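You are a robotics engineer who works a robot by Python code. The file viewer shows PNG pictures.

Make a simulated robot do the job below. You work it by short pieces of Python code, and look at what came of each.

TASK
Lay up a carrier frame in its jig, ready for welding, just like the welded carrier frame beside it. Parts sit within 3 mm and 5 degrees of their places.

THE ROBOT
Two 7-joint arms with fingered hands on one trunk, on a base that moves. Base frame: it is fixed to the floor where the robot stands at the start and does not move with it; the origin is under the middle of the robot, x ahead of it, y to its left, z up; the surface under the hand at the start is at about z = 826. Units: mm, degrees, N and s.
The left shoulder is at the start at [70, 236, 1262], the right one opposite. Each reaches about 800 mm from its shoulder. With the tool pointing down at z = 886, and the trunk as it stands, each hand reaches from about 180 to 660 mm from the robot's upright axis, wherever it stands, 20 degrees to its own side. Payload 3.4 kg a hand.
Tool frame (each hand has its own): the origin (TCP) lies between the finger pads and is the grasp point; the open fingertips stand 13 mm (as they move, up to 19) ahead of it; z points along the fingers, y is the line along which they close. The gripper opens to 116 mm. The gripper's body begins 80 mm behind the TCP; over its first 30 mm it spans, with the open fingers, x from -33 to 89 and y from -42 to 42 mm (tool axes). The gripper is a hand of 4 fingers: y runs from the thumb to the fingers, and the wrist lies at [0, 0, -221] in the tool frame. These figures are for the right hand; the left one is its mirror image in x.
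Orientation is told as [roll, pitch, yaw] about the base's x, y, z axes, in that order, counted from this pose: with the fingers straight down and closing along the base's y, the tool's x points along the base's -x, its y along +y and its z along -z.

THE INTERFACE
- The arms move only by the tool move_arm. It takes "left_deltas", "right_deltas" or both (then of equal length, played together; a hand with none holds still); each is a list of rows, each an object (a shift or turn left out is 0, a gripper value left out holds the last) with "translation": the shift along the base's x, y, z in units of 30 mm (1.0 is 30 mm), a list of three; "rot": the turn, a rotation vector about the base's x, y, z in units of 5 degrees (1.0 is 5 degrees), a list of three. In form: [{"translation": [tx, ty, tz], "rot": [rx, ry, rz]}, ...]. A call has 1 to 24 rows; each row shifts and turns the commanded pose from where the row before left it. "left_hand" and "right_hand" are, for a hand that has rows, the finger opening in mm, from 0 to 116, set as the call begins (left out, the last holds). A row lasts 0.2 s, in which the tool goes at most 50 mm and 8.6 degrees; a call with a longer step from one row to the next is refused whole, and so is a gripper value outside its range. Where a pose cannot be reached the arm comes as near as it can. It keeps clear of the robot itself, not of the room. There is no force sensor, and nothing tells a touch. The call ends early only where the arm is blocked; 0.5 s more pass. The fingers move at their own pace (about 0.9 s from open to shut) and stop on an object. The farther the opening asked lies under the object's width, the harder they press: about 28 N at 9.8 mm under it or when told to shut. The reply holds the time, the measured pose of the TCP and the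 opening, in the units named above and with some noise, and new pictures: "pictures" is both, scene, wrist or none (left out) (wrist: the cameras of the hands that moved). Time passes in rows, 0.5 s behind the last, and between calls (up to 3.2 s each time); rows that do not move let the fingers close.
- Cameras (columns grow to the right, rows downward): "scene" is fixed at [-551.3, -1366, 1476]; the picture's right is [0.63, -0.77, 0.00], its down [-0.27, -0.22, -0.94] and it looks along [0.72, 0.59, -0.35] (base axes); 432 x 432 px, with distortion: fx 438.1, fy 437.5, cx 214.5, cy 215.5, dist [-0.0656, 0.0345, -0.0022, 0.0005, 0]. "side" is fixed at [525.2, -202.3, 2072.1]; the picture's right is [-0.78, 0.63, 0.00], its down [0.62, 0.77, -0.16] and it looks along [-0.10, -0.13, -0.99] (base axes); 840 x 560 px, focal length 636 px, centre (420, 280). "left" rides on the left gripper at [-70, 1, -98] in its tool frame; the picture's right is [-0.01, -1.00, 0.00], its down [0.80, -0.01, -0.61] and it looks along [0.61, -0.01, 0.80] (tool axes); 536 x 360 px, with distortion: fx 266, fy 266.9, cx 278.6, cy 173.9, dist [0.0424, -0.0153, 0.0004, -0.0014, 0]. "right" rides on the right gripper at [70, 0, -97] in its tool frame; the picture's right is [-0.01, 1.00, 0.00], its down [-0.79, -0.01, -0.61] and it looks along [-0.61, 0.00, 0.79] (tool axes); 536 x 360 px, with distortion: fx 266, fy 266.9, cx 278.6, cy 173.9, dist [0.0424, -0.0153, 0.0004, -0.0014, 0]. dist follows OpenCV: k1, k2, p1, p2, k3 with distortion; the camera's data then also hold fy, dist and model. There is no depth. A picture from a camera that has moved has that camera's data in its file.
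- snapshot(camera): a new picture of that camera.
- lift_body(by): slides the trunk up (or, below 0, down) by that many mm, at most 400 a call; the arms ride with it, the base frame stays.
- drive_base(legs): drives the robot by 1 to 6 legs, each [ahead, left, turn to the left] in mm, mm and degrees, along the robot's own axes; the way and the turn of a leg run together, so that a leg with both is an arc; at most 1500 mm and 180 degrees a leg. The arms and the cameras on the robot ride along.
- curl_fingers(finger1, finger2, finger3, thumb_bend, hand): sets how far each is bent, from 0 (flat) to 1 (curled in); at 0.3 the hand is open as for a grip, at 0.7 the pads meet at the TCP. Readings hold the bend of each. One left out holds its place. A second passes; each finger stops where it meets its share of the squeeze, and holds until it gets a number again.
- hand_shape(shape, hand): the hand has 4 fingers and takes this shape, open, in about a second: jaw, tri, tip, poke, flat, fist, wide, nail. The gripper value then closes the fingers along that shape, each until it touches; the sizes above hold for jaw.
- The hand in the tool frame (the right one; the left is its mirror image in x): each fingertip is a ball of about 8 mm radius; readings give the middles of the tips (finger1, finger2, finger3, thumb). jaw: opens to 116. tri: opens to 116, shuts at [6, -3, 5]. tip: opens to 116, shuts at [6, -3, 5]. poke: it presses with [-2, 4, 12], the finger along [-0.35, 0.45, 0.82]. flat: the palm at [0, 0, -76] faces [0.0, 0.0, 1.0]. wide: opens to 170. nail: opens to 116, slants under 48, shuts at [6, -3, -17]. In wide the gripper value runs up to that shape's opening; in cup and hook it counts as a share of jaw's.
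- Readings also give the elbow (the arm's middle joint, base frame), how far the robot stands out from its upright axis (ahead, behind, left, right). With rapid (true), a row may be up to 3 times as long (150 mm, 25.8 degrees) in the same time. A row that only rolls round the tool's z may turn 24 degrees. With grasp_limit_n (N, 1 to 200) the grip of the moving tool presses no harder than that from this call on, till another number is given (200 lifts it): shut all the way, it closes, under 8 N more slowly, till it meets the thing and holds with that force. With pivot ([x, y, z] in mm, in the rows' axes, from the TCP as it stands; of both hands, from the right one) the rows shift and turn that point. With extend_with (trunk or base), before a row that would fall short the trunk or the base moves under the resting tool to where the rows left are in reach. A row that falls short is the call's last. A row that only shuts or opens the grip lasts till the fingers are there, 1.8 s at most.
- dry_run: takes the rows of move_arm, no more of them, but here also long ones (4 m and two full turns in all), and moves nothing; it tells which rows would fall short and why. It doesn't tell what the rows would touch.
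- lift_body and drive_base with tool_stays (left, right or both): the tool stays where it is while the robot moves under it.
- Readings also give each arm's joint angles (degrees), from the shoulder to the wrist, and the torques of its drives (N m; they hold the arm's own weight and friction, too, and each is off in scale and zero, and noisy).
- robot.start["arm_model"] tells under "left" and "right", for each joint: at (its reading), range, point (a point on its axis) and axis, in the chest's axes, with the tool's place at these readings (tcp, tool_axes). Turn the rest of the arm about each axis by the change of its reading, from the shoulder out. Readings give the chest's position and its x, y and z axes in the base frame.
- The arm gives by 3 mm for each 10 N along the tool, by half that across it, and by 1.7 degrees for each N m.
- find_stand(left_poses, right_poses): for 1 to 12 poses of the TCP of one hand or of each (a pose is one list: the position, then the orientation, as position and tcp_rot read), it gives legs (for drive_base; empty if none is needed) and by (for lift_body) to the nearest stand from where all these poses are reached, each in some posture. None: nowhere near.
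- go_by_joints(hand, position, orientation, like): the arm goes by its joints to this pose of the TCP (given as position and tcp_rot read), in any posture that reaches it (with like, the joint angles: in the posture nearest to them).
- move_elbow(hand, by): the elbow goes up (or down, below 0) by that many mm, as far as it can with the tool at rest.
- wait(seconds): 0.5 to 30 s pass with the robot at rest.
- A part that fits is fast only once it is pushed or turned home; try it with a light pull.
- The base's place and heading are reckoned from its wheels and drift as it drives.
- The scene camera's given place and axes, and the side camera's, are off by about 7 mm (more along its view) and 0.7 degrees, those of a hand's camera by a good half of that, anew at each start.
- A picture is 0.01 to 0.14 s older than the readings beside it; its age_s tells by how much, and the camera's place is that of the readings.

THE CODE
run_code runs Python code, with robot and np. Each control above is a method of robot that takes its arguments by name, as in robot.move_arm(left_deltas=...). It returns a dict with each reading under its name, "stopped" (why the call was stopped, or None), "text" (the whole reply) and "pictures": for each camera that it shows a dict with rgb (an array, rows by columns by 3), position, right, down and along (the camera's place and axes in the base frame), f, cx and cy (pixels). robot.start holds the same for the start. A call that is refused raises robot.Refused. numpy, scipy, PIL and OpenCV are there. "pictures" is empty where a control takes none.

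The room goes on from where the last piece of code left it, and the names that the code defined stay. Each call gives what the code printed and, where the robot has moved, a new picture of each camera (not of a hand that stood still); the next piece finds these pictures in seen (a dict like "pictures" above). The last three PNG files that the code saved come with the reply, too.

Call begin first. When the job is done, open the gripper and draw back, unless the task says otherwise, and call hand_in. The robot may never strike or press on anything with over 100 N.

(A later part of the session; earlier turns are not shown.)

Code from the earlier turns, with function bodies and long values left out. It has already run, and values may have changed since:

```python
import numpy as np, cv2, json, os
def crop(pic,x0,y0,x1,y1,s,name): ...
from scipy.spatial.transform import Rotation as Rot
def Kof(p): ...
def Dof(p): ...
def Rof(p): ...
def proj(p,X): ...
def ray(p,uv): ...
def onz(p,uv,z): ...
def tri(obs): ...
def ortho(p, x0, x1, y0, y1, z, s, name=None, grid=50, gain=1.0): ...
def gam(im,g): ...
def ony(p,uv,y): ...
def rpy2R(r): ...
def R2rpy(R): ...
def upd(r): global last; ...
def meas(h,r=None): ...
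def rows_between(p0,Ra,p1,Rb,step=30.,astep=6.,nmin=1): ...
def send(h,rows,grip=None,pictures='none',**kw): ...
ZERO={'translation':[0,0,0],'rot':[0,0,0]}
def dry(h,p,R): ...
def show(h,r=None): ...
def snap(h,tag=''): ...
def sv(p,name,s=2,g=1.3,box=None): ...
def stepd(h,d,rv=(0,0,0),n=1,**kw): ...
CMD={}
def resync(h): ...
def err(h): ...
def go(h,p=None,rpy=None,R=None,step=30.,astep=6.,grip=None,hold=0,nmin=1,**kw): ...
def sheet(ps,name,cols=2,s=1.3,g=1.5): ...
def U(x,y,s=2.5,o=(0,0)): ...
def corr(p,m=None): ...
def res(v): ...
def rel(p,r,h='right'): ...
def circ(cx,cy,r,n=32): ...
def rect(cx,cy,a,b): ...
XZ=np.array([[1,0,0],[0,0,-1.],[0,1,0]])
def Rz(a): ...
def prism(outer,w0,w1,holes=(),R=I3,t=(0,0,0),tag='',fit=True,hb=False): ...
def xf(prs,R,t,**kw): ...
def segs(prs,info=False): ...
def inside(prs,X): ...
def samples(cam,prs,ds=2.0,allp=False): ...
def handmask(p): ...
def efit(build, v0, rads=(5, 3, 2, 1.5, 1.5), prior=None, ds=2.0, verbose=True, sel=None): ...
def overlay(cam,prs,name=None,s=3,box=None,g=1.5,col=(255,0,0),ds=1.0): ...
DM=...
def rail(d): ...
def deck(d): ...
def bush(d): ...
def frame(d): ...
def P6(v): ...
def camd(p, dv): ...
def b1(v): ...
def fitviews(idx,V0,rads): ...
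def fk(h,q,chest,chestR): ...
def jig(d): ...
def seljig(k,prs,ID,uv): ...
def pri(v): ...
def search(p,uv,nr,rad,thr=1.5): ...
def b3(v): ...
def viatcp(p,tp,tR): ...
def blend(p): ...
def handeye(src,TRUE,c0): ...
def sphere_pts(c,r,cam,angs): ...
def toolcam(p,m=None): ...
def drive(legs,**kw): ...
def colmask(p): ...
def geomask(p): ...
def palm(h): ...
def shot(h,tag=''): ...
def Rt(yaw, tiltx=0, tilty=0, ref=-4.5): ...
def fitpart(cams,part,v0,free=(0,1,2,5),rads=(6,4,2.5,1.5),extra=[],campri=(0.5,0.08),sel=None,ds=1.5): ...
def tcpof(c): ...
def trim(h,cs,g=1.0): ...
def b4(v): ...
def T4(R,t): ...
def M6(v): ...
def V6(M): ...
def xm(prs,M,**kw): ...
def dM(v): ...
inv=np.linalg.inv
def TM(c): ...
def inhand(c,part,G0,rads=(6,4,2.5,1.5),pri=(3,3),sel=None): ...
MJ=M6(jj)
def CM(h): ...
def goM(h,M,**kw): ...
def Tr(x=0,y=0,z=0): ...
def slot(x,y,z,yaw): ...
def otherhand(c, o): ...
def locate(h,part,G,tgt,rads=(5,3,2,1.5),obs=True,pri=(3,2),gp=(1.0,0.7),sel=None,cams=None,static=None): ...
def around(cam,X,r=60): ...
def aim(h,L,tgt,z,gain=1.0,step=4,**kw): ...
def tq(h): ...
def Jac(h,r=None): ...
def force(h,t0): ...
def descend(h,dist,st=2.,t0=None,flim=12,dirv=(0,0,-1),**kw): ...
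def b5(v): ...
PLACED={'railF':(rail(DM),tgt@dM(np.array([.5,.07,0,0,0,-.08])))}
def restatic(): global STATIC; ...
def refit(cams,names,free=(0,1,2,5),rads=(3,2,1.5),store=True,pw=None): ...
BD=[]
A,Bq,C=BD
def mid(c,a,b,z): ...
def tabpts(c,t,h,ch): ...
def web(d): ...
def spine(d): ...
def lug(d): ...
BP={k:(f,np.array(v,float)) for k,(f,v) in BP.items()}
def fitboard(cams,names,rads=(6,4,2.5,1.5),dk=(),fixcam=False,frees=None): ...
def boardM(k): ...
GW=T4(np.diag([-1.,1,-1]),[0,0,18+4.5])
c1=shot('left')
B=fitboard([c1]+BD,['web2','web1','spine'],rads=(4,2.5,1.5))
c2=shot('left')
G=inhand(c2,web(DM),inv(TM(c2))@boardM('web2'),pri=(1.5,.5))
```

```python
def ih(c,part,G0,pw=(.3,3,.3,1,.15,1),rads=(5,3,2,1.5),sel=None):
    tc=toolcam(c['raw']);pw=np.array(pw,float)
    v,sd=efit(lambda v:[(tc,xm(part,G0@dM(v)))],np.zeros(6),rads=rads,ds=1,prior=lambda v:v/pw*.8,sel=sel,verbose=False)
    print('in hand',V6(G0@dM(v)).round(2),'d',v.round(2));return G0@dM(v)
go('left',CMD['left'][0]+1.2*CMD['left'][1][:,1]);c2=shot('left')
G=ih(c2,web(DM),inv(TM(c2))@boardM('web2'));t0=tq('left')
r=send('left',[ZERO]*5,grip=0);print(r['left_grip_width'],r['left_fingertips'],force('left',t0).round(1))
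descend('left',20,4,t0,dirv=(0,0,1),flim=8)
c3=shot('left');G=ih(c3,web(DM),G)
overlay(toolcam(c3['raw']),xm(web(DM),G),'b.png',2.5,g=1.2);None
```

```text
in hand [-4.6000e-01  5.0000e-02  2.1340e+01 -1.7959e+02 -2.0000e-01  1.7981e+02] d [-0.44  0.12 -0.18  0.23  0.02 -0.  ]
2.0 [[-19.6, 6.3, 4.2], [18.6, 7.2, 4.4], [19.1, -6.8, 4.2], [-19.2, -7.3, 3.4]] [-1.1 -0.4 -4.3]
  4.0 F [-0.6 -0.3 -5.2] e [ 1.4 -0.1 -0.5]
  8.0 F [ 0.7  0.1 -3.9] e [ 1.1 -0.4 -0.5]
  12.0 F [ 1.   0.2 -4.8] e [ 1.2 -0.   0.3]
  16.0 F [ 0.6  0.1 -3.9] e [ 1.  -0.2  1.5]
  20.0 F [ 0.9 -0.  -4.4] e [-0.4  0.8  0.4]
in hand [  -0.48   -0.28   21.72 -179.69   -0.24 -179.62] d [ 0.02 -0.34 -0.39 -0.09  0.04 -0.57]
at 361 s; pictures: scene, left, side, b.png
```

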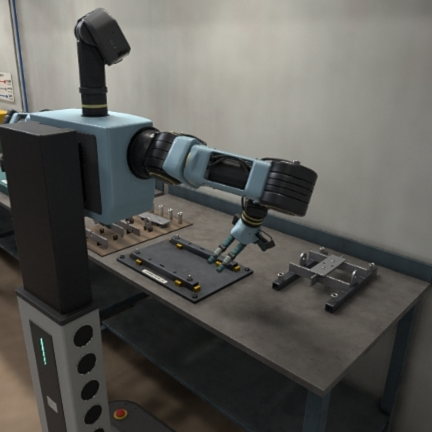

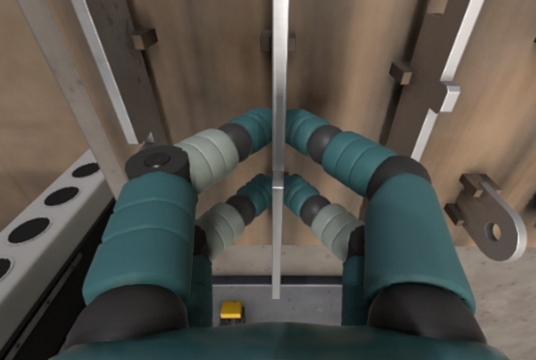

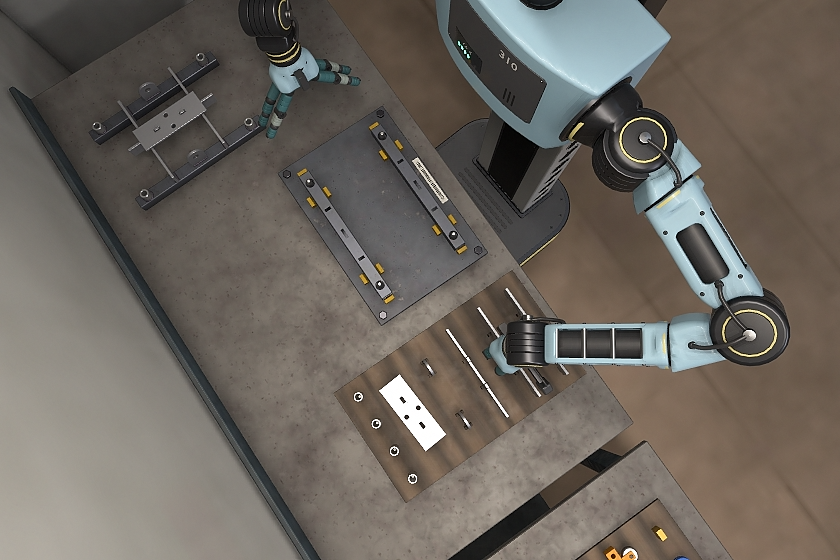

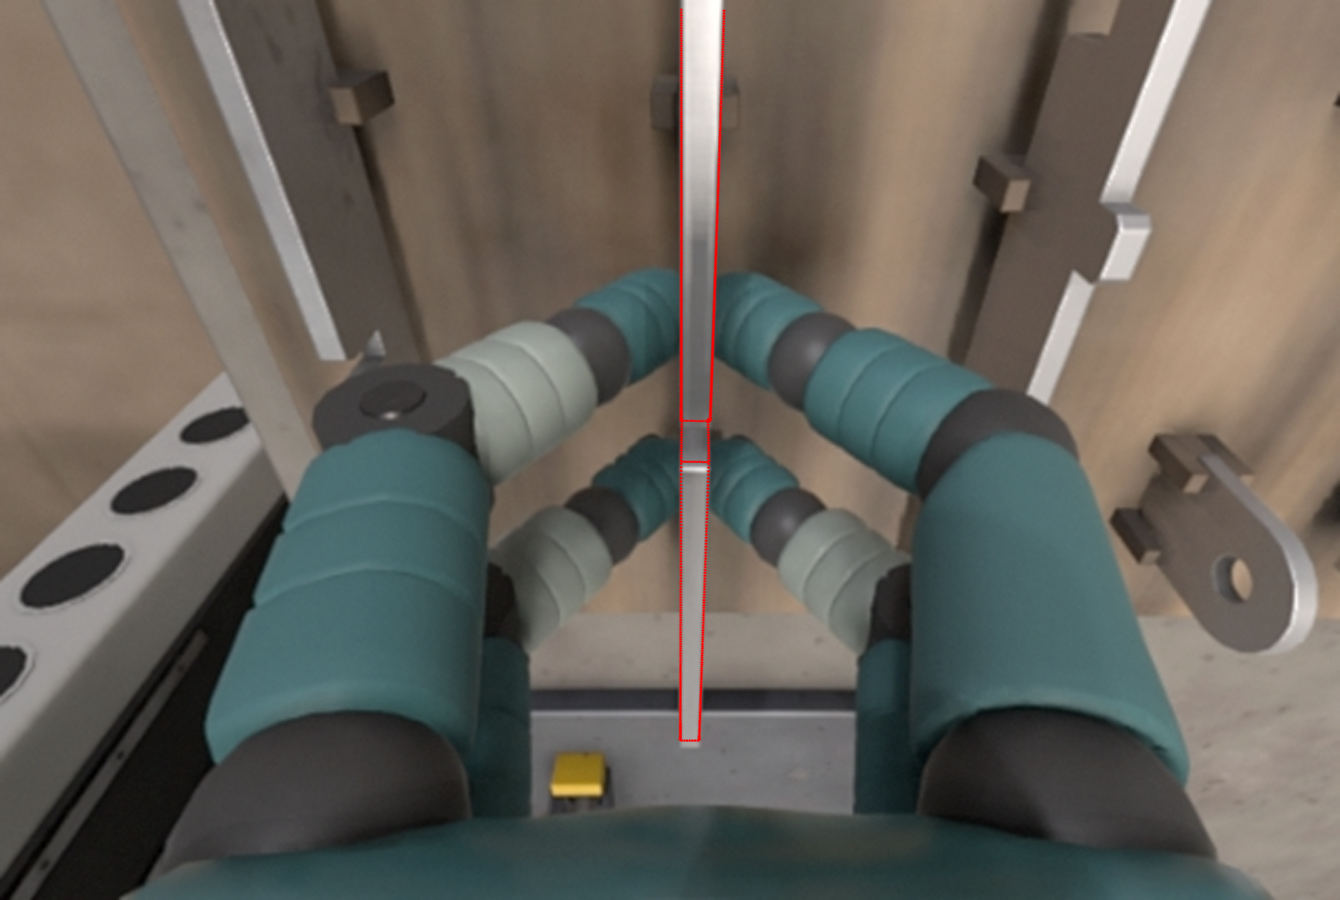

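```python
def webtarget(sy):
    # from the slots of the rails as they lie
    pts=[]
    for k in('railN','railF'):
        M=PLACED[k][1];c=[(M@np.array([s*60,0,25,1]))[:3] for s in(-1,1)]
        c.sort(key=lambda p:(inv(MJ)@np.r_[p,1])[1]);pts.append(c[0] if sy<0 else c[1])
    d=pts[1]-pts[0];m=(pts[0]+pts[1])/2;print('slot distance',np.linalg.norm(d).round(2))
    return T4(Rz(np.degrees(np.arctan2(d[1],d[0]))),[m[0],m[1],MJ[2,3]+25])
tgt=webtarget(-1)
go('left',CMD['left'][0]+[0,0,70],step=15)
go('left',[370,-400,950],R=Rt(-4.3),step=25,astep=6)
goM('left',Tr(z=45)@tgt@inv(G),step=20);show('left')
go('right',[350,-690,912],R=Rt(85.7,20,0),step=15)
goM('left',Tr(z=20)@tgt@inv(G),step=8)
L=locate('left',web(DM),G,tgt,rads=(6,4,3,2,1.5),gp=(1,1));G=L['G']
overlay(*L['B'][0],'a.png',2.5,g=1.2);overlay(*L['B'][1],'b.png',4.5,(130,70,430,290));None
```

```text
slot distance 174.89
left [357.3, -561.4, 924.5] [-0.3, -0.2, -3.8] grip 1.8 q [83.4, 2.7, -105.2, 99.0, -99.5, 75.5, 4.5] elb [371.8, -263.9, 1224.2] chest [29.9, -487.8, 1264.9]
n [849, 2330] rms 0.227
part - target (jig axes) [-0.05  0.67 21.91 -0.18  0.53 -0.61] | dG [-0.12 -0.12  1.46  0.13  0.39 -0.54] | cams [[-1.0, 1.4, -0.1, -0.1, -0.0, -0.1], [-1.4, 2.2, -2.3, -0.0, 0.0, -0.2]]
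at 374 s; pictures: scene, right, left, side, a.png, b.png
```

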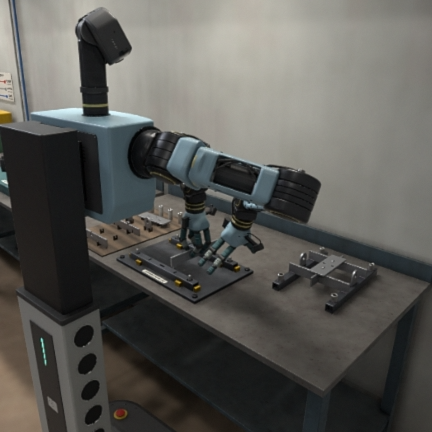

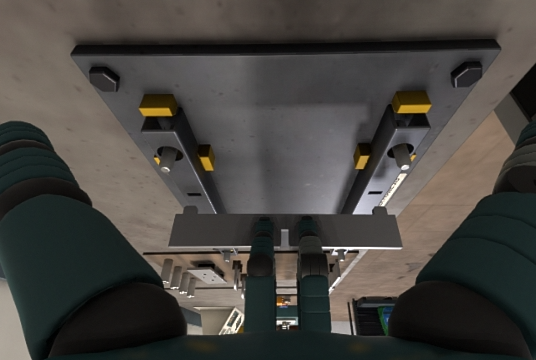

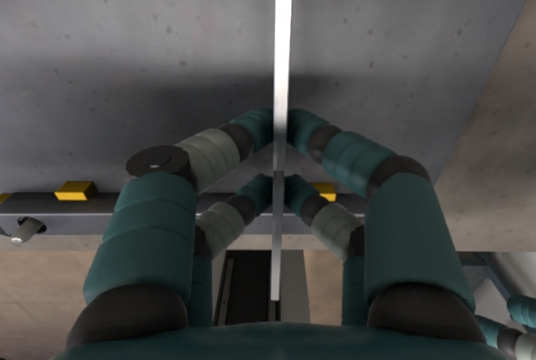

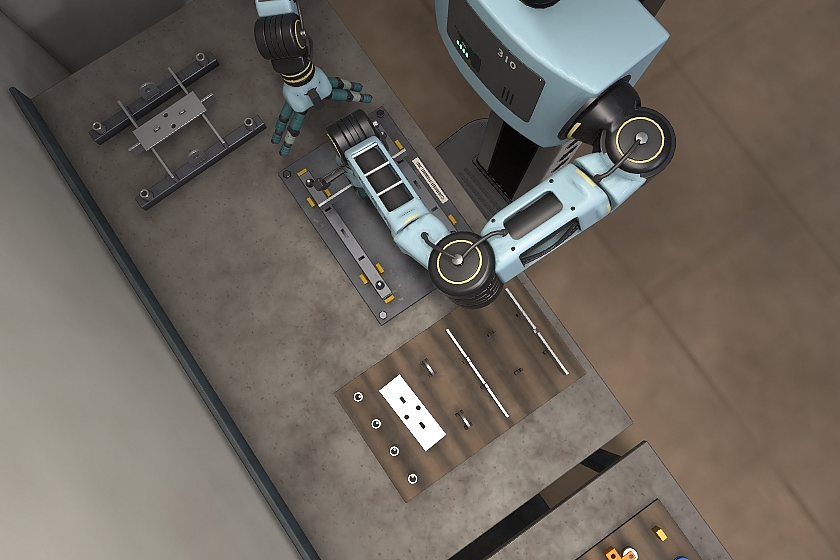

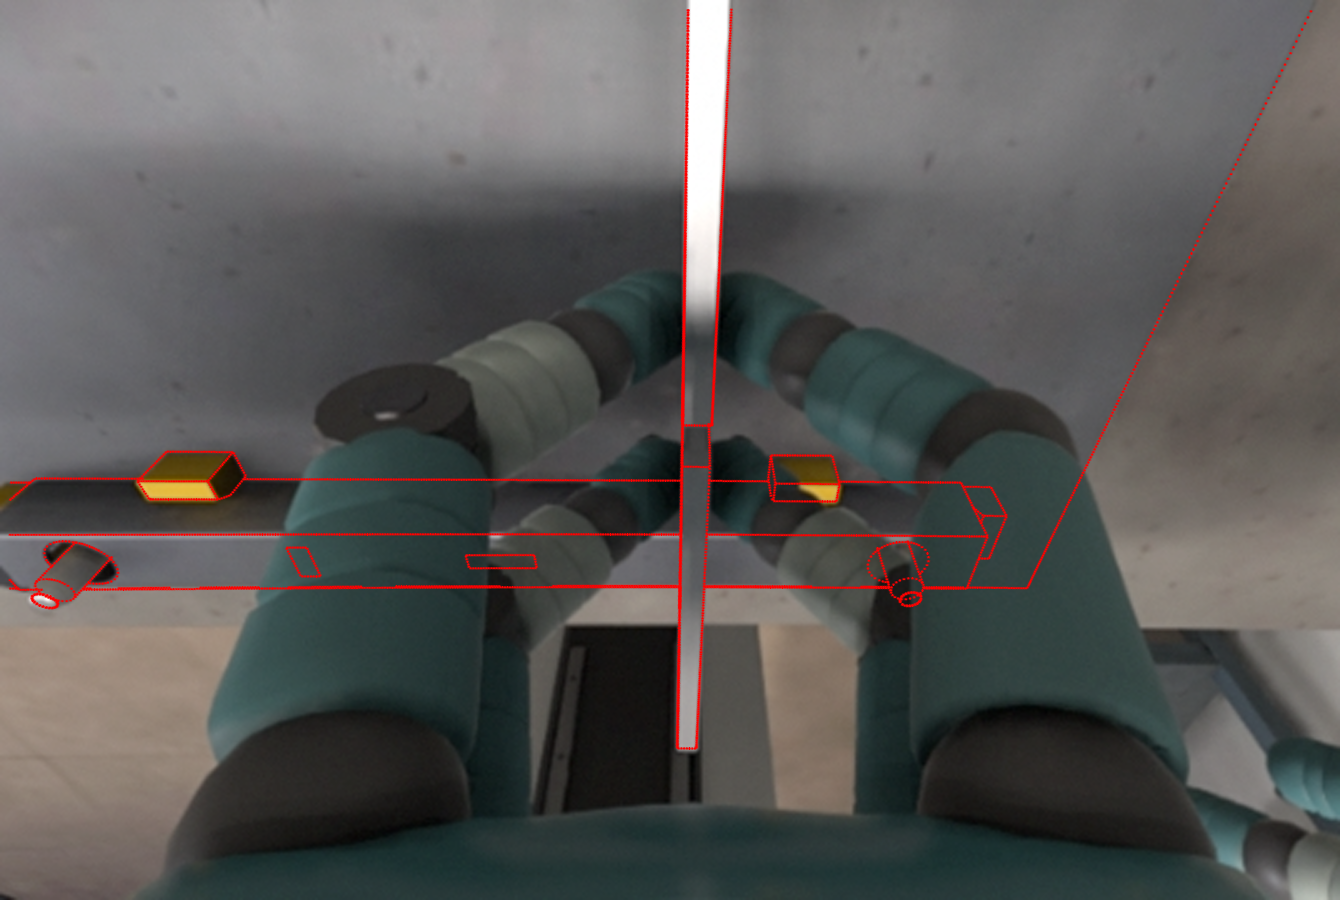

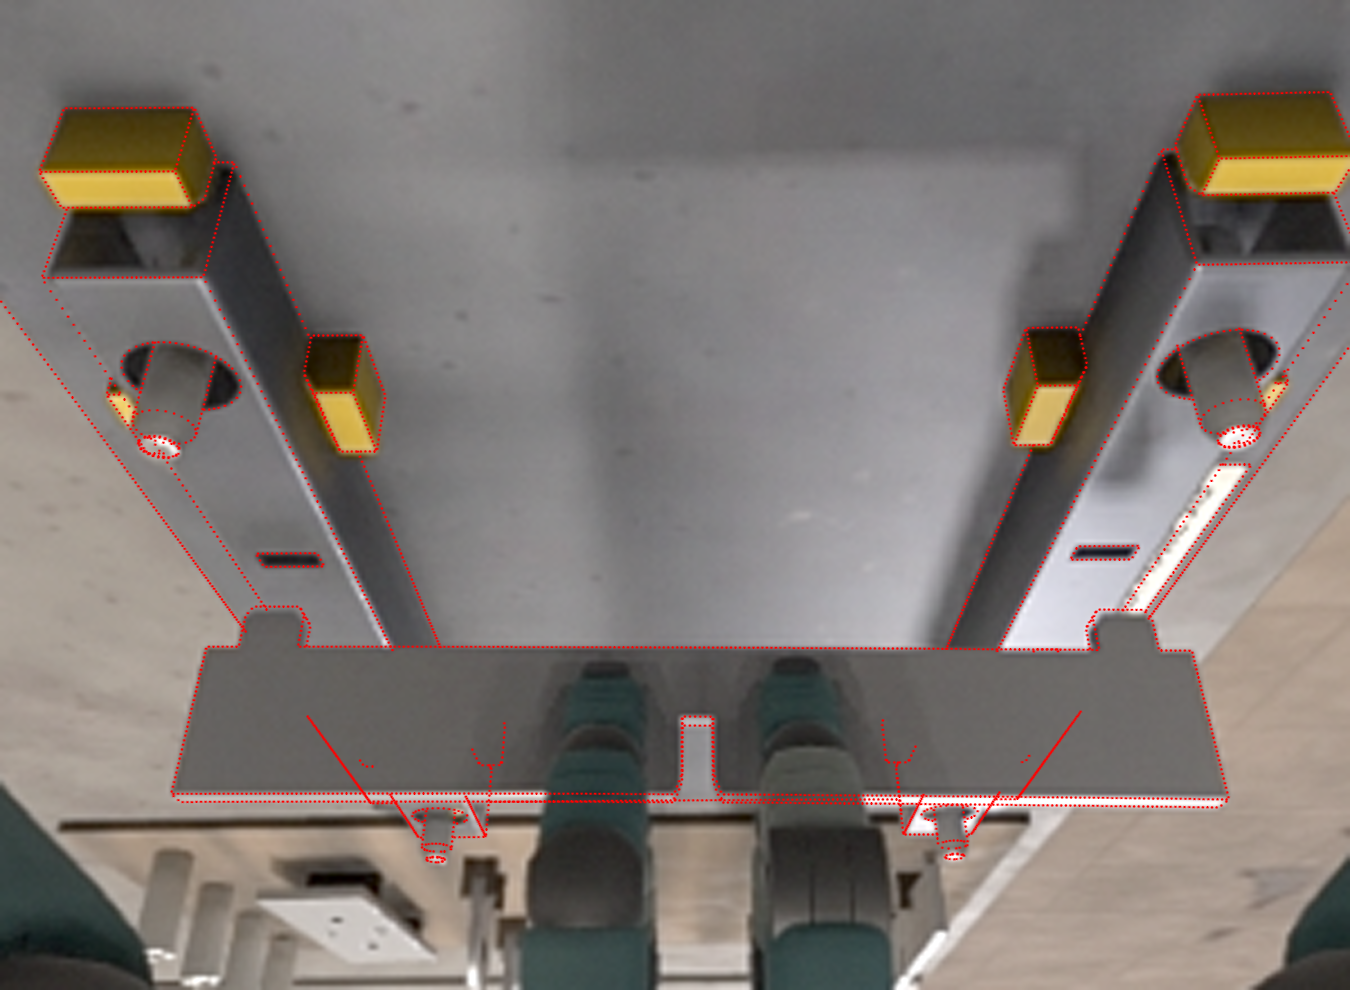

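```python
STEPS=np.r_[np.arange(0.6,12,0.8),np.arange(12,330,3.0)]
def tips_err(L,tgt,pts):
    return [(MJ[:3,:3].T@((L['M']-tgt)@np.r_[p,1])[:3]).round(2).tolist() for p in pts]
WP=[(-87.5,0,-9),(87.5,0,-9)]
def servo(h,part,G,tgt,z,pts,L,n=4,tol=.35,ztol=1.,**kw):
    for i in range(n):
        aim(h,L,tgt,z,step=3);L=locate(h,part,G,tgt,rads=(3,2,1.5),**kw);G=L['G'];te=np.array(tips_err(L,tgt,pts));print('   tips',te.tolist())
        if np.abs(te[:,:2]).max()<tol and np.abs(te[:,2]-z).max()<ztol: break
    return L,G
L,G=servo('left',web(DM),G,tgt,11.5,WP,L)
overlay(*L['B'][1],'b.png',5,(150,150,420,260));overlay(L['B'][1][0],None,'a.png',5,(150,150,420,260));None
```

```text
n [831, 2353] rms 0.221
part - target (jig axes) [-0.22 -1.27 11.82  0.14 -0.07  0.07] | dG [-0.3  -0.01 -0.01 -0.    0.21 -0.  ] | cams [[-0.5, 0.9, 0.3, 0.1, -0.2, 0.1], [-1.4, 2.3, -2.1, -0.1, 0.0, -0.2]]
   tips [[-0.21, -1.36, 11.71], [-0.21, -1.14, 11.93]]
n [836, 2360] rms 0.219
part - target (jig axes) [ 0.34  0.93 11.25 -0.1  -0.09 -0.2 ] | dG [ 0.5  -0.09 -0.01 -0.03 -0.18 -0.01] | cams [[-1.2, 1.2, 0.1, -0.2, 0.0, -0.2], [-1.5, 2.3, -2.2, -0.1, 0.0, -0.2]]
   tips [[0.35, 1.22, 11.11], [0.35, 0.61, 11.39]]
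n [841, 2346] rms 0.220
part - target (jig axes) [ 0.05 -0.12 12.09 -0.19 -0.07 -0.15] | dG [-0.25 -0.01 -0.31 -0.02  0.    0.02] | cams [[-1.9, 2.0, 0.1, -0.2, 0.1, -0.1], [-1.4, 2.3, -2.2, -0.1, 0.0, -0.2]]
   tips [[0.06, 0.07, 11.98], [0.06, -0.38, 12.2]]
n [841, 2362] rms 0.217
part - target (jig axes) [ 0.43 -0.06 10.71 -0.14  0.    0.34] | dG [ 0.37 -0.01  0.41 -0.01 -0.09 -0.01] | cams [[-0.6, 1.0, -0.1, -0.1, 0.1, -0.1], [-1.5, 2.3, -2.1, -0.1, 0.0, -0.2]]
   tips [[0.43, -0.6, 10.71], [0.43, 0.44, 10.71]]
at 381 s; pictures: scene, left, side, b.png, a.png
```

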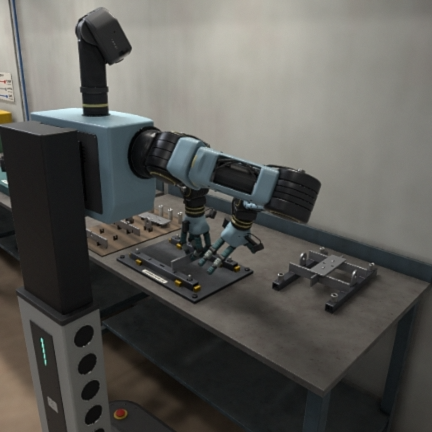

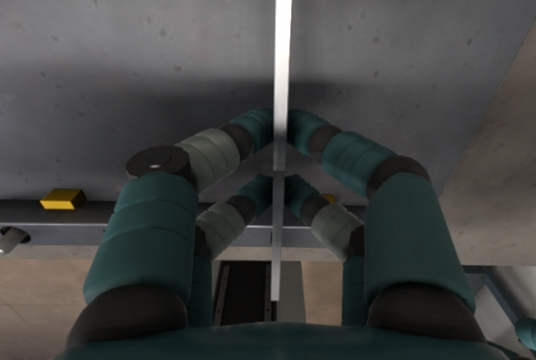

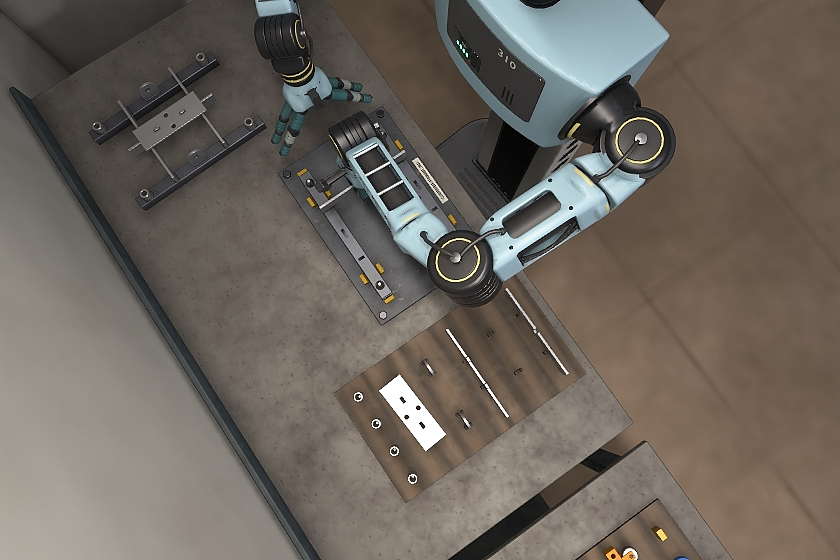

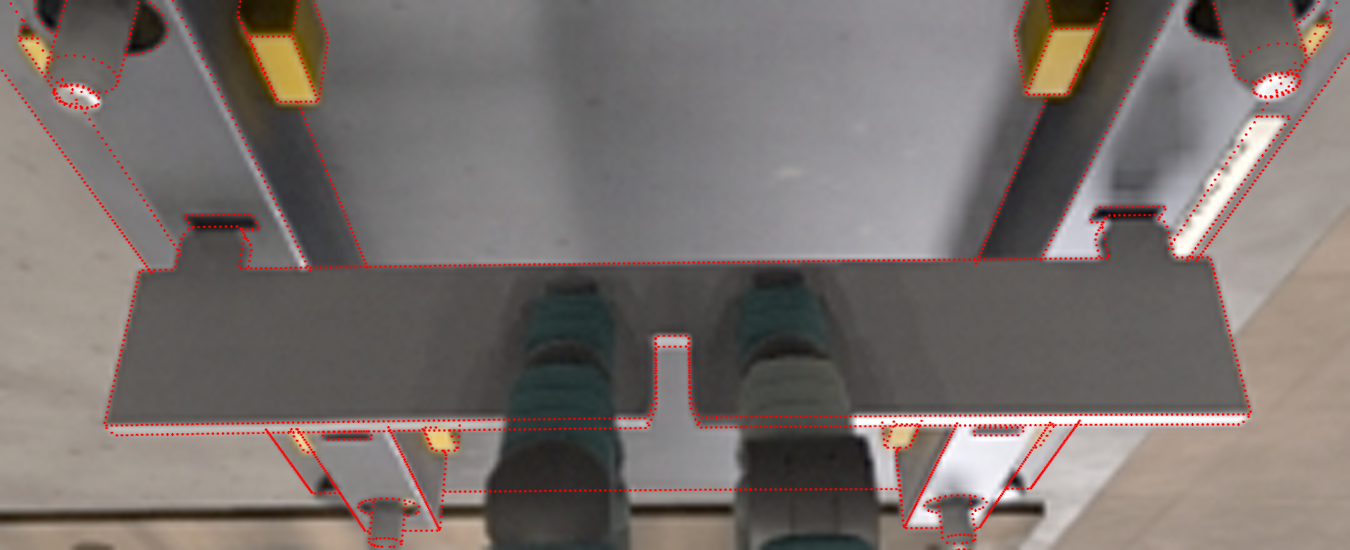

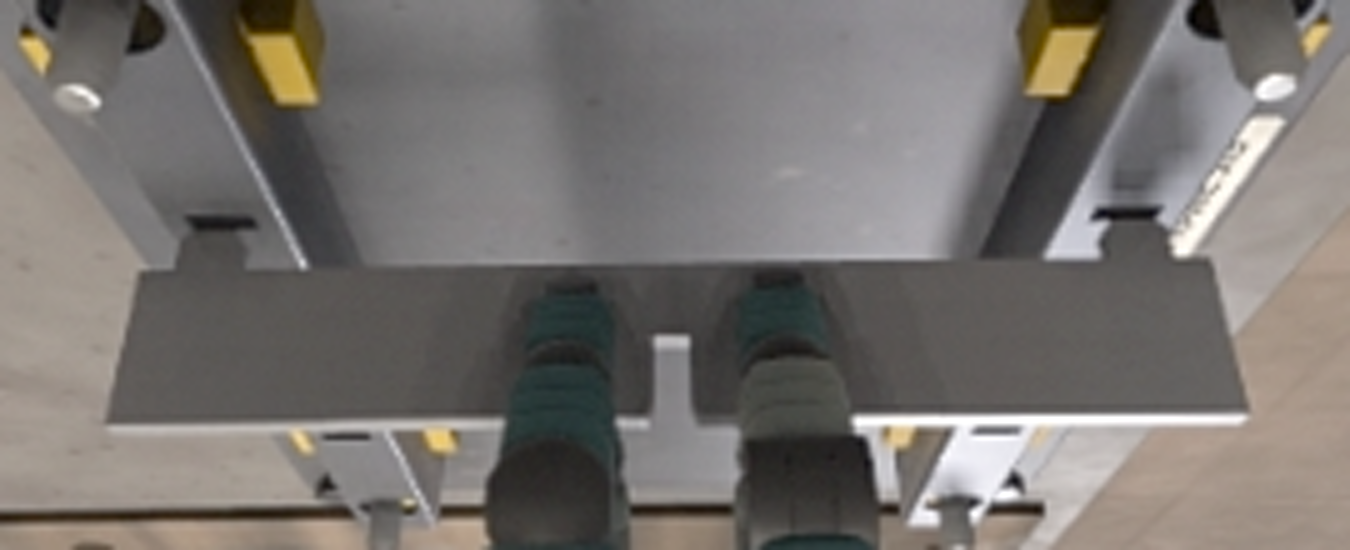

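```python
def aim(h,L,tgt,z,gain=1.0,step=4,**kw):
    want=Tr(z=z)@tgt;M=L['M'];dp=want[:3,3]-M[:3,3];dp[:2]*=gain
    dR=Rot.from_rotvec(gain*Rot.from_matrix(want[:3,:3]@M[:3,:3].T).as_rotvec()).as_matrix()
    new=T4(dR@M[:3,:3],M[:3,3]+dp)@inv(M)@CM(h)
    return goM(h,new,step=step,astep=2,**kw)
def servo(h,part,G,tgt,z,pts,L,n=4,tol=.4,ztol=1.,**kw):
    for i in range(n):
        aim(h,L,tgt,z,gain=1 if i==0 else .55,step=3);L=locate(h,part,G,tgt,rads=(3,2,1.5),**kw);G=L['G'];te=np.array(tips_err(L,tgt,pts));print('   tips',te.tolist())
        if np.abs(te[:,:2]).max()<tol and np.abs(te[:,2]-z).max()<ztol: break
    return L,G
aim('left',L,tgt,10.7,gain=.5);t0=tq('left')
d=descend('left',13,1,t0,flim=4.5)
L=locate('left',web(DM),G,tgt,rads=(4,3,2,1.5));G=L['G'];print(tips_err(L,tgt,WP))
overlay(*L['B'][1],'b.png',5,(150,150,420,260));overlay(L['B'][1][0],None,'a.png',5,(150,150,420,260));None
```

```text
1.0 F [-0.2  0.2  0.5] e [ 0.4 -0.6  0.6]
  2.0 F [ 0.2 -0.   0.5] e [ 0.5 -0.8  1.3]
  3.0 F [-0.4  0.1  1. ] e [0.8 0.1 1.7]
  4.0 F [-0.6  0.7  3.8] e [0.9 0.1 2.3]
  5.0 F [ 0.5 -0.5  3.3] e [0.8 0.3 3.3]
  6.0 F [ 0.1 -0.5  7. ] e [0.8 0.4 4.3]
  force limit
n [680, 2363] rms 0.225
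part - target (jig axes) [-0.39  0.29  7.9   0.38 -0.11  0.21] | dG [ 0.05  0.19  0.53  0.31 -0.35  0.3 ] | cams [[-0.7, 0.7, -0.6, -0.1, 0.1, -0.1], [-1.6, 2.3, -2.2, -0.1, 0.0, -0.2]]
[[-0.37, 0.03, 7.73], [-0.37, 0.68, 8.06]]
at 384 s; pictures: scene, left, side, b.png, a.png
```

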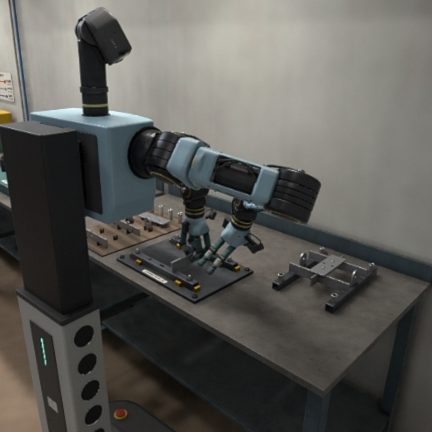

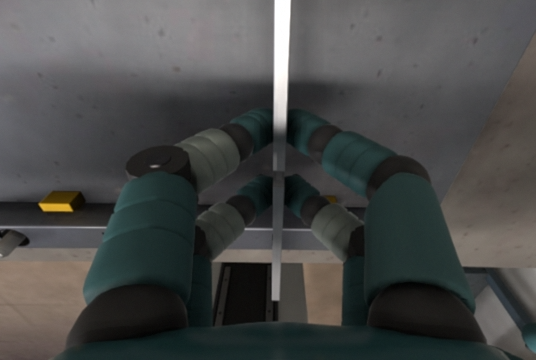

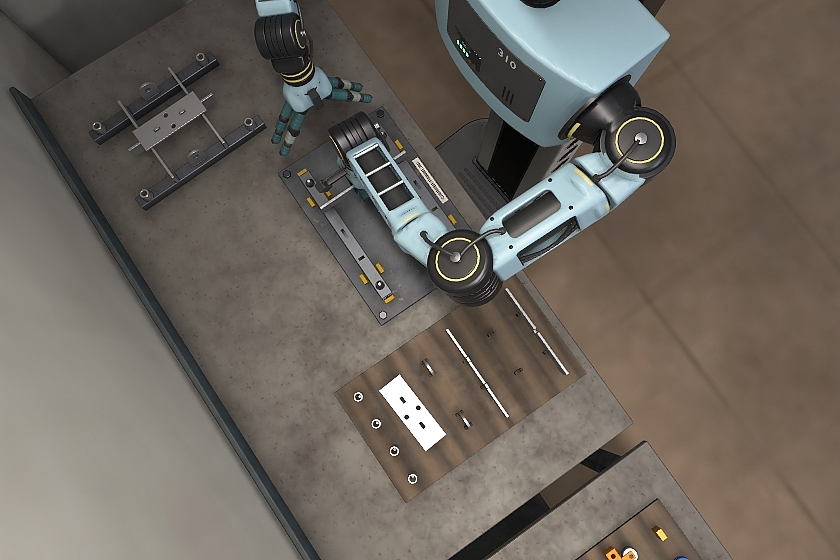

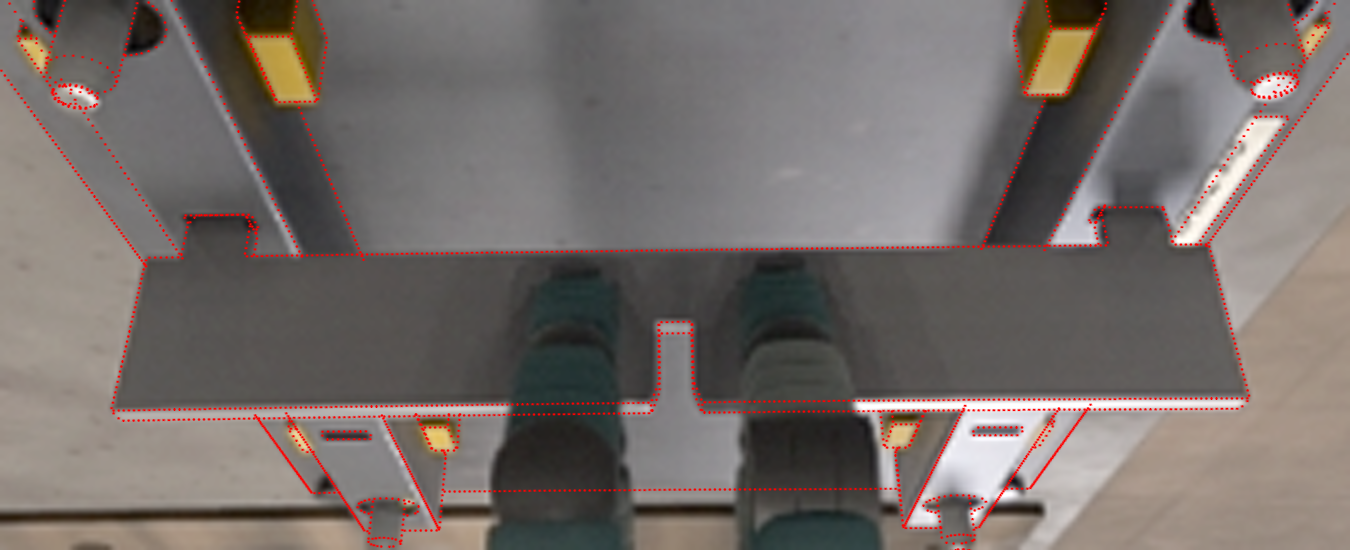

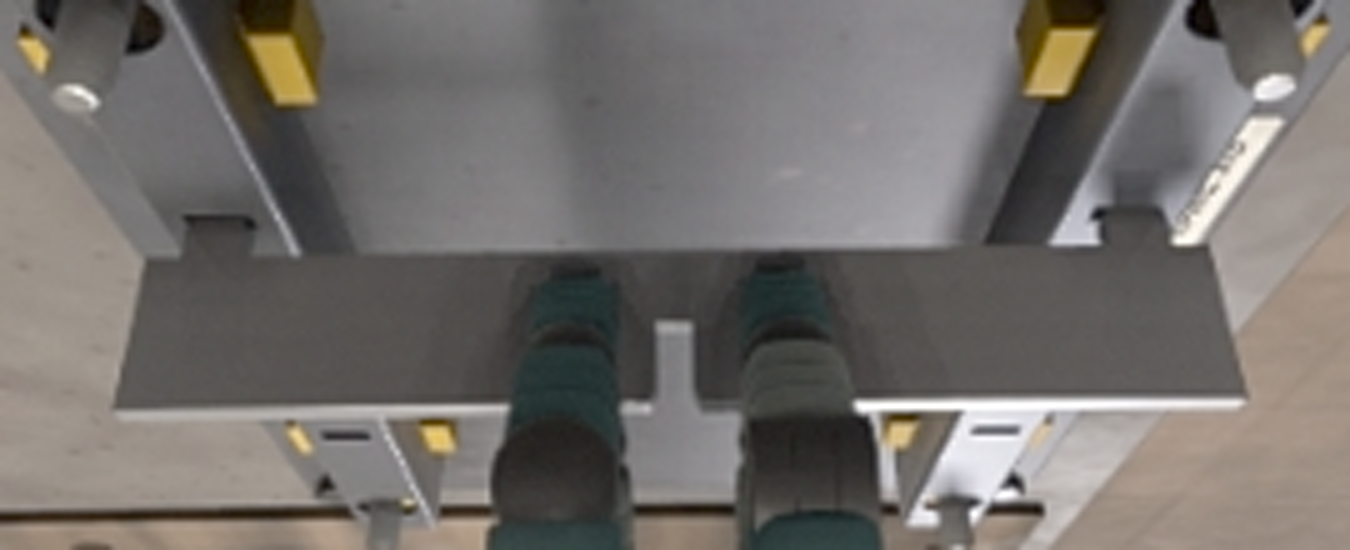

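```python
def nudge(h,M0,d,pivot,t0,dz=0):
    # d: dx,dy (jig axes), dyaw about the pivot, from pose M0
    D=Tr(*pivot)@T4(Rz(d[2]),MJ[:3,:3]@np.array([d[0],d[1],dz]))@Tr(*-np.array(pivot))
    goM(h,D@M0,step=2,astep=1,hold=1);F=force(h,t0);print('  ',d,dz,'F',F.round(1),'e',err(h)[0].round(1));return F
M0=CM('left');piv=tgt[:3,3]
for d in [(0.2,-.2,-.4),(0.3,-.5,-.8),(.3,-.8,-.4),(.3,-.8,0)]:
    F=nudge('left',M0,d,piv,t0)
    if F[2]<2.5: break
L=locate('left',web(DM),G,tgt,rads=(4,3,2,1.5));G=L['G'];print(tips_err(L,tgt,WP))
overlay(L['B'][1][0],None,'a.png',5,(150,150,420,260));None
```

```text
(0.2, -0.2, -0.4) 0 F [ 0.   0.6 10.7] e [0.7 0.1 3.5]
   (0.3, -0.5, -0.8) 0 F [-0.2  0.5  7.5] e [0.7 0.2 3.5]
   (0.3, -0.8, -0.4) 0 F [-0.7  0.6  6.9] e [0.7 0.5 3.5]
   (0.3, -0.8, 0) 0 F [0.1 0.8 1.6] e [0.7 0.  0.3]
n [831, 2360] rms 0.224
part - target (jig axes) [-0.31 -0.67  5.1   0.04  0.66 -0.15] | dG [-0.41 -0.26 -0.29 -0.49  0.71 -0.6 ] | cams [[-0.9, 0.3, -0.4, -0.1, 0.3, -0.2], [-1.4, 2.8, -1.6, -0.1, 0.0, -0.2]]
[[-0.41, -0.43, 6.11], [-0.42, -0.9, 4.09]]
at 388 s; pictures: scene, side, a.png
```

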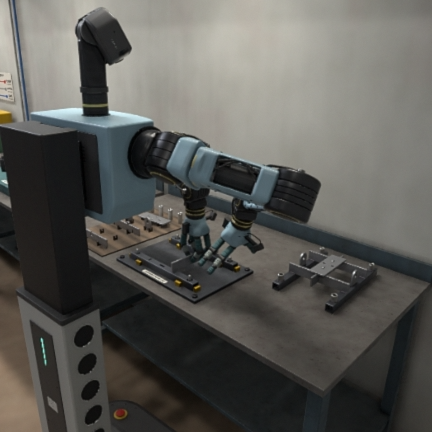

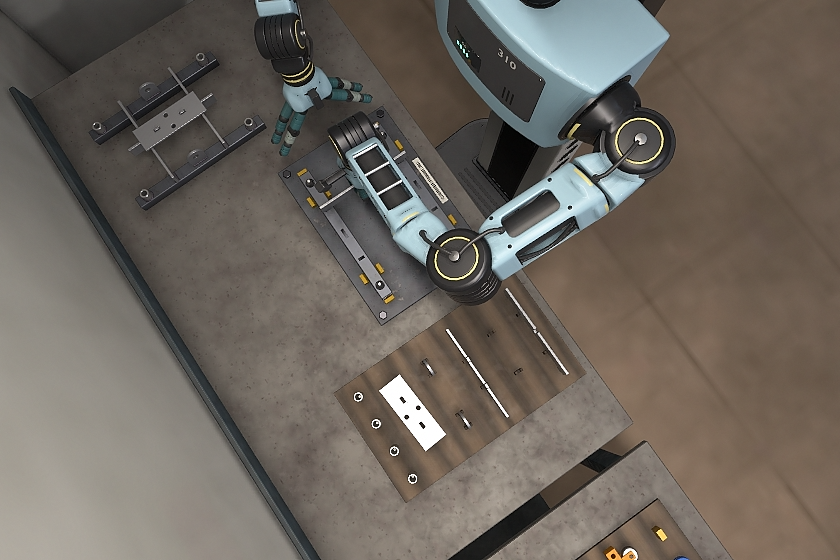

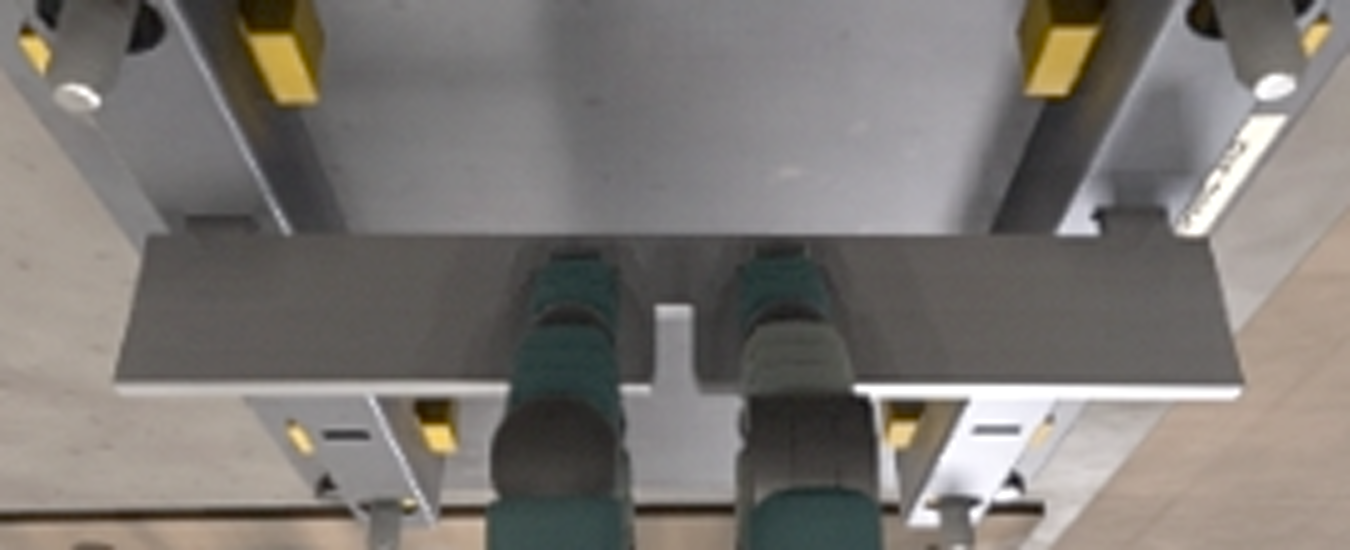

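```python
DM['TH']=8.1;DM['LTH']=8.1
go('left',CMD['left'][0]+MJ[:3,:3]@[.3,.3,0])
d=descend('left',9,1,t0,flim=6)
L=locate('left',web(DM),G,tgt,rads=(4,3,2,1.5));G=L['G'];print(tips_err(L,tgt,WP))
overlay(L['B'][1][0],None,'a.png',5,(150,150,420,260));None
```

```text
1.0 F [-0.5  1.   0.6] e [ 0.7 -0.2  1.1]
  2.0 F [-0.2  0.3  1.7] e [ 0.6 -0.2  1.1]
  3.0 F [-0.2  0.4  1.2] e [ 0.8 -0.2  1.8]
  4.0 F [-0.3  0.1  1.4] e [-1.5  1.1  0.7]
  5.0 F [ 0.8 -0.3  1.5] e [-1.9  1.1  1.4]
  6.0 F [-0.6  0.4  2.9] e [-0.6  0.1  2.5]
  7.0 F [-0.1  0.3  2.5] e [-0.4 -0.   3.3]
  8.0 F [-0.5  0.9  6.9] e [-0.4 -0.1  4.1]
  force limit
n [826, 2328] rms 0.224
part - target (jig axes) [-0.16 -0.24 -0.19  0.23 -0.03  0.08] | dG [-0.29 -0.01 -0.22  0.09 -0.37  0.15] | cams [[-0.1, 1.3, -0.5, -0.1, 0.1, -0.2], [-1.6, 2.3, -2.7, -0.1, 0.1, -0.2]]
[[-0.15, -0.32, -0.24], [-0.15, -0.09, -0.15]]
at 393 s; pictures: scene, left, side, a.png
```

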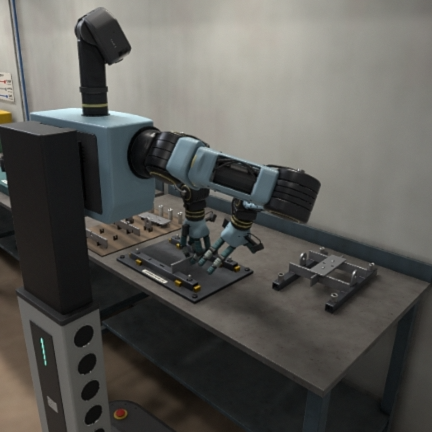

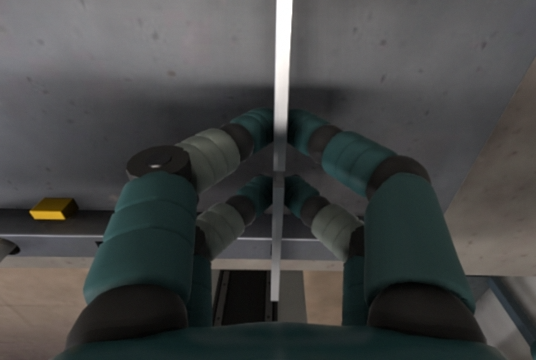

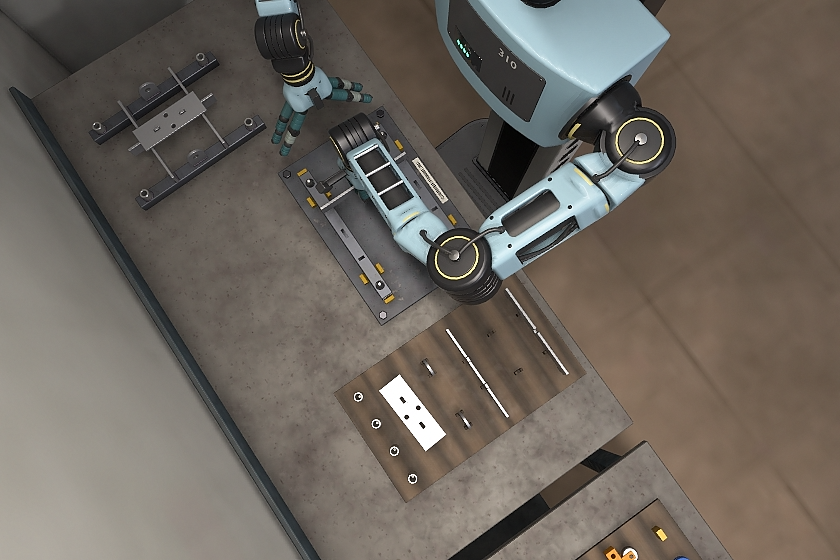

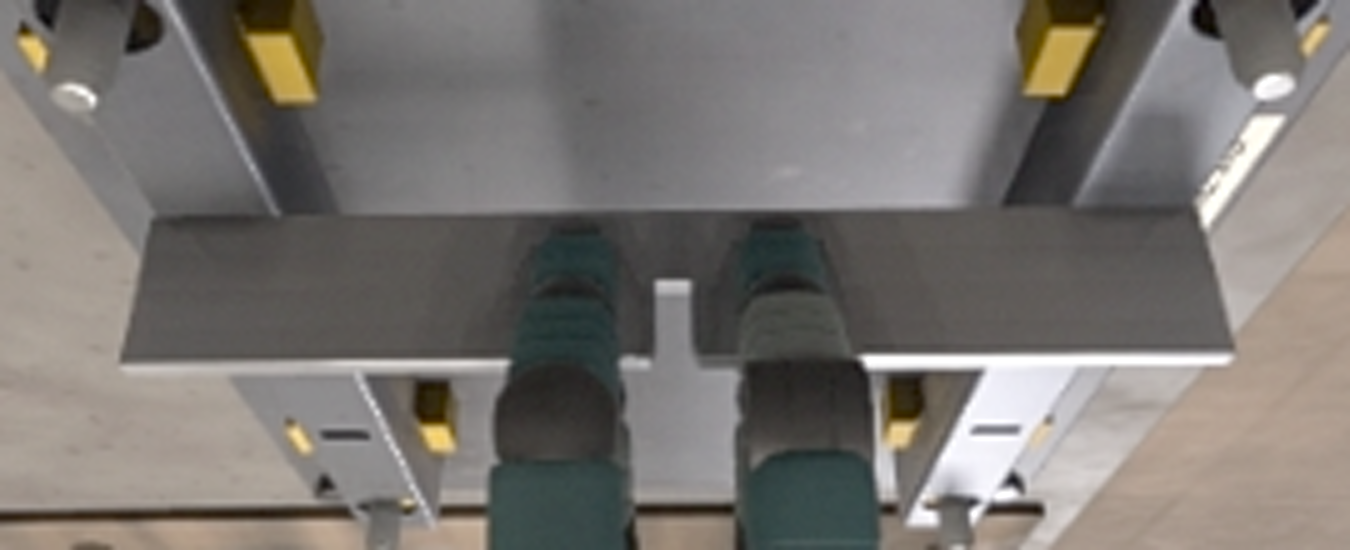

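```python
def release(h,w,ease=1.5,up=60):
    go(h,CMD[h][0]+[0,0,ease]);send(h,[ZERO]*4,grip=w);go(h,CMD[h][0]+[0,0,12],step=4);go(h,CMD[h][0]+[0,0,up-12],step=15)
release('left',26)
PLACED['webR']=(web(DM),tgt);restatic()
del BP['web2']
go('left',[360,-400,960],step=25)
cr=shot('right');B=refit([cr],['webR'],free=(0,1,2,3,5));overlay(*B[0],'c.png',5,(150,150,420,260))
go('left',[300,-150,950],R=Rt(85.7),step=25)
def approach(h,k,Gp,names,w,hov=45,part=None):
    goM(h,Tr(z=hov)@boardM(k)@inv(Gp),grip=w,step=15);c1=shot(h)
    B=fitboard([c1]+BD,names,rads=(4,2.5,1.5));trim(h,[B[0][0]])
    goM(h,boardM(k)@inv(Gp),step=8);c2=shot(h);print(err(h));show(h)
    G=ih(c2,BP[k][0](DM),inv(TM(c2))@boardM(k),pw=(.4,3,.4,1,.15,1))
    overlay(toolcam(c2['raw']),xm(BP[k][0](DM),G),'b.png',2.5,g=1.2)
    return G,c2
G,c2=approach('left','web1',GW,['web1','spine'],26)
```

```text
n [2631] rms 0.219
webR [ -0.28 -59.83  24.88   1.08  -0.     0.29]
cams [[-1.7, 2.8, -2.3, -0.0, 0.1, -0.2]]
n [593, 931, 287, 819] rms 0.235
web1 [ 279.6 -124.   831.6    0.     0.    85.7]
spine [ 420.2 -134.6  865.1    0.     0.    85.7]
{} [[-0.4, 0.5, 0.9, 0.0, -0.0, -0.0], [-0.3, -0.4, -1.6, -0.0, -0.1, 0.0], [0.1, -0.4, 0.4, -0.0, -0.0, 0.0], [0.6, 0.3, 0.2, 0.0, 0.0, 0.0]]
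trim left [-1.32  1.48  0.05] [0.1  0.13 0.08]
(array([ 1.54456286, -2.35485974, -0.22433547]), array([ 0.06927442, -0.40644915, -0.07284433]))
left [281.1, -126.4, 853.9] [-0.4, -0.1, 85.6] grip 27.9 q [83.1, 98.0, -127.3, 131.6, -122.6, 57.5, 38.6] elb [78.0, 25.3, 1249.7] chest [29.2, -486.2, 1265.4]
in hand [-2.0100e+00  1.1900e+00  2.2690e+01 -1.7963e+02 -9.0000e-02  1.7999e+02] d [ 0.13 -0.19 -0.51 -0.01  0.06 -0.02]
at 408 s; pictures: scene, left, side, c.png, b.png
```

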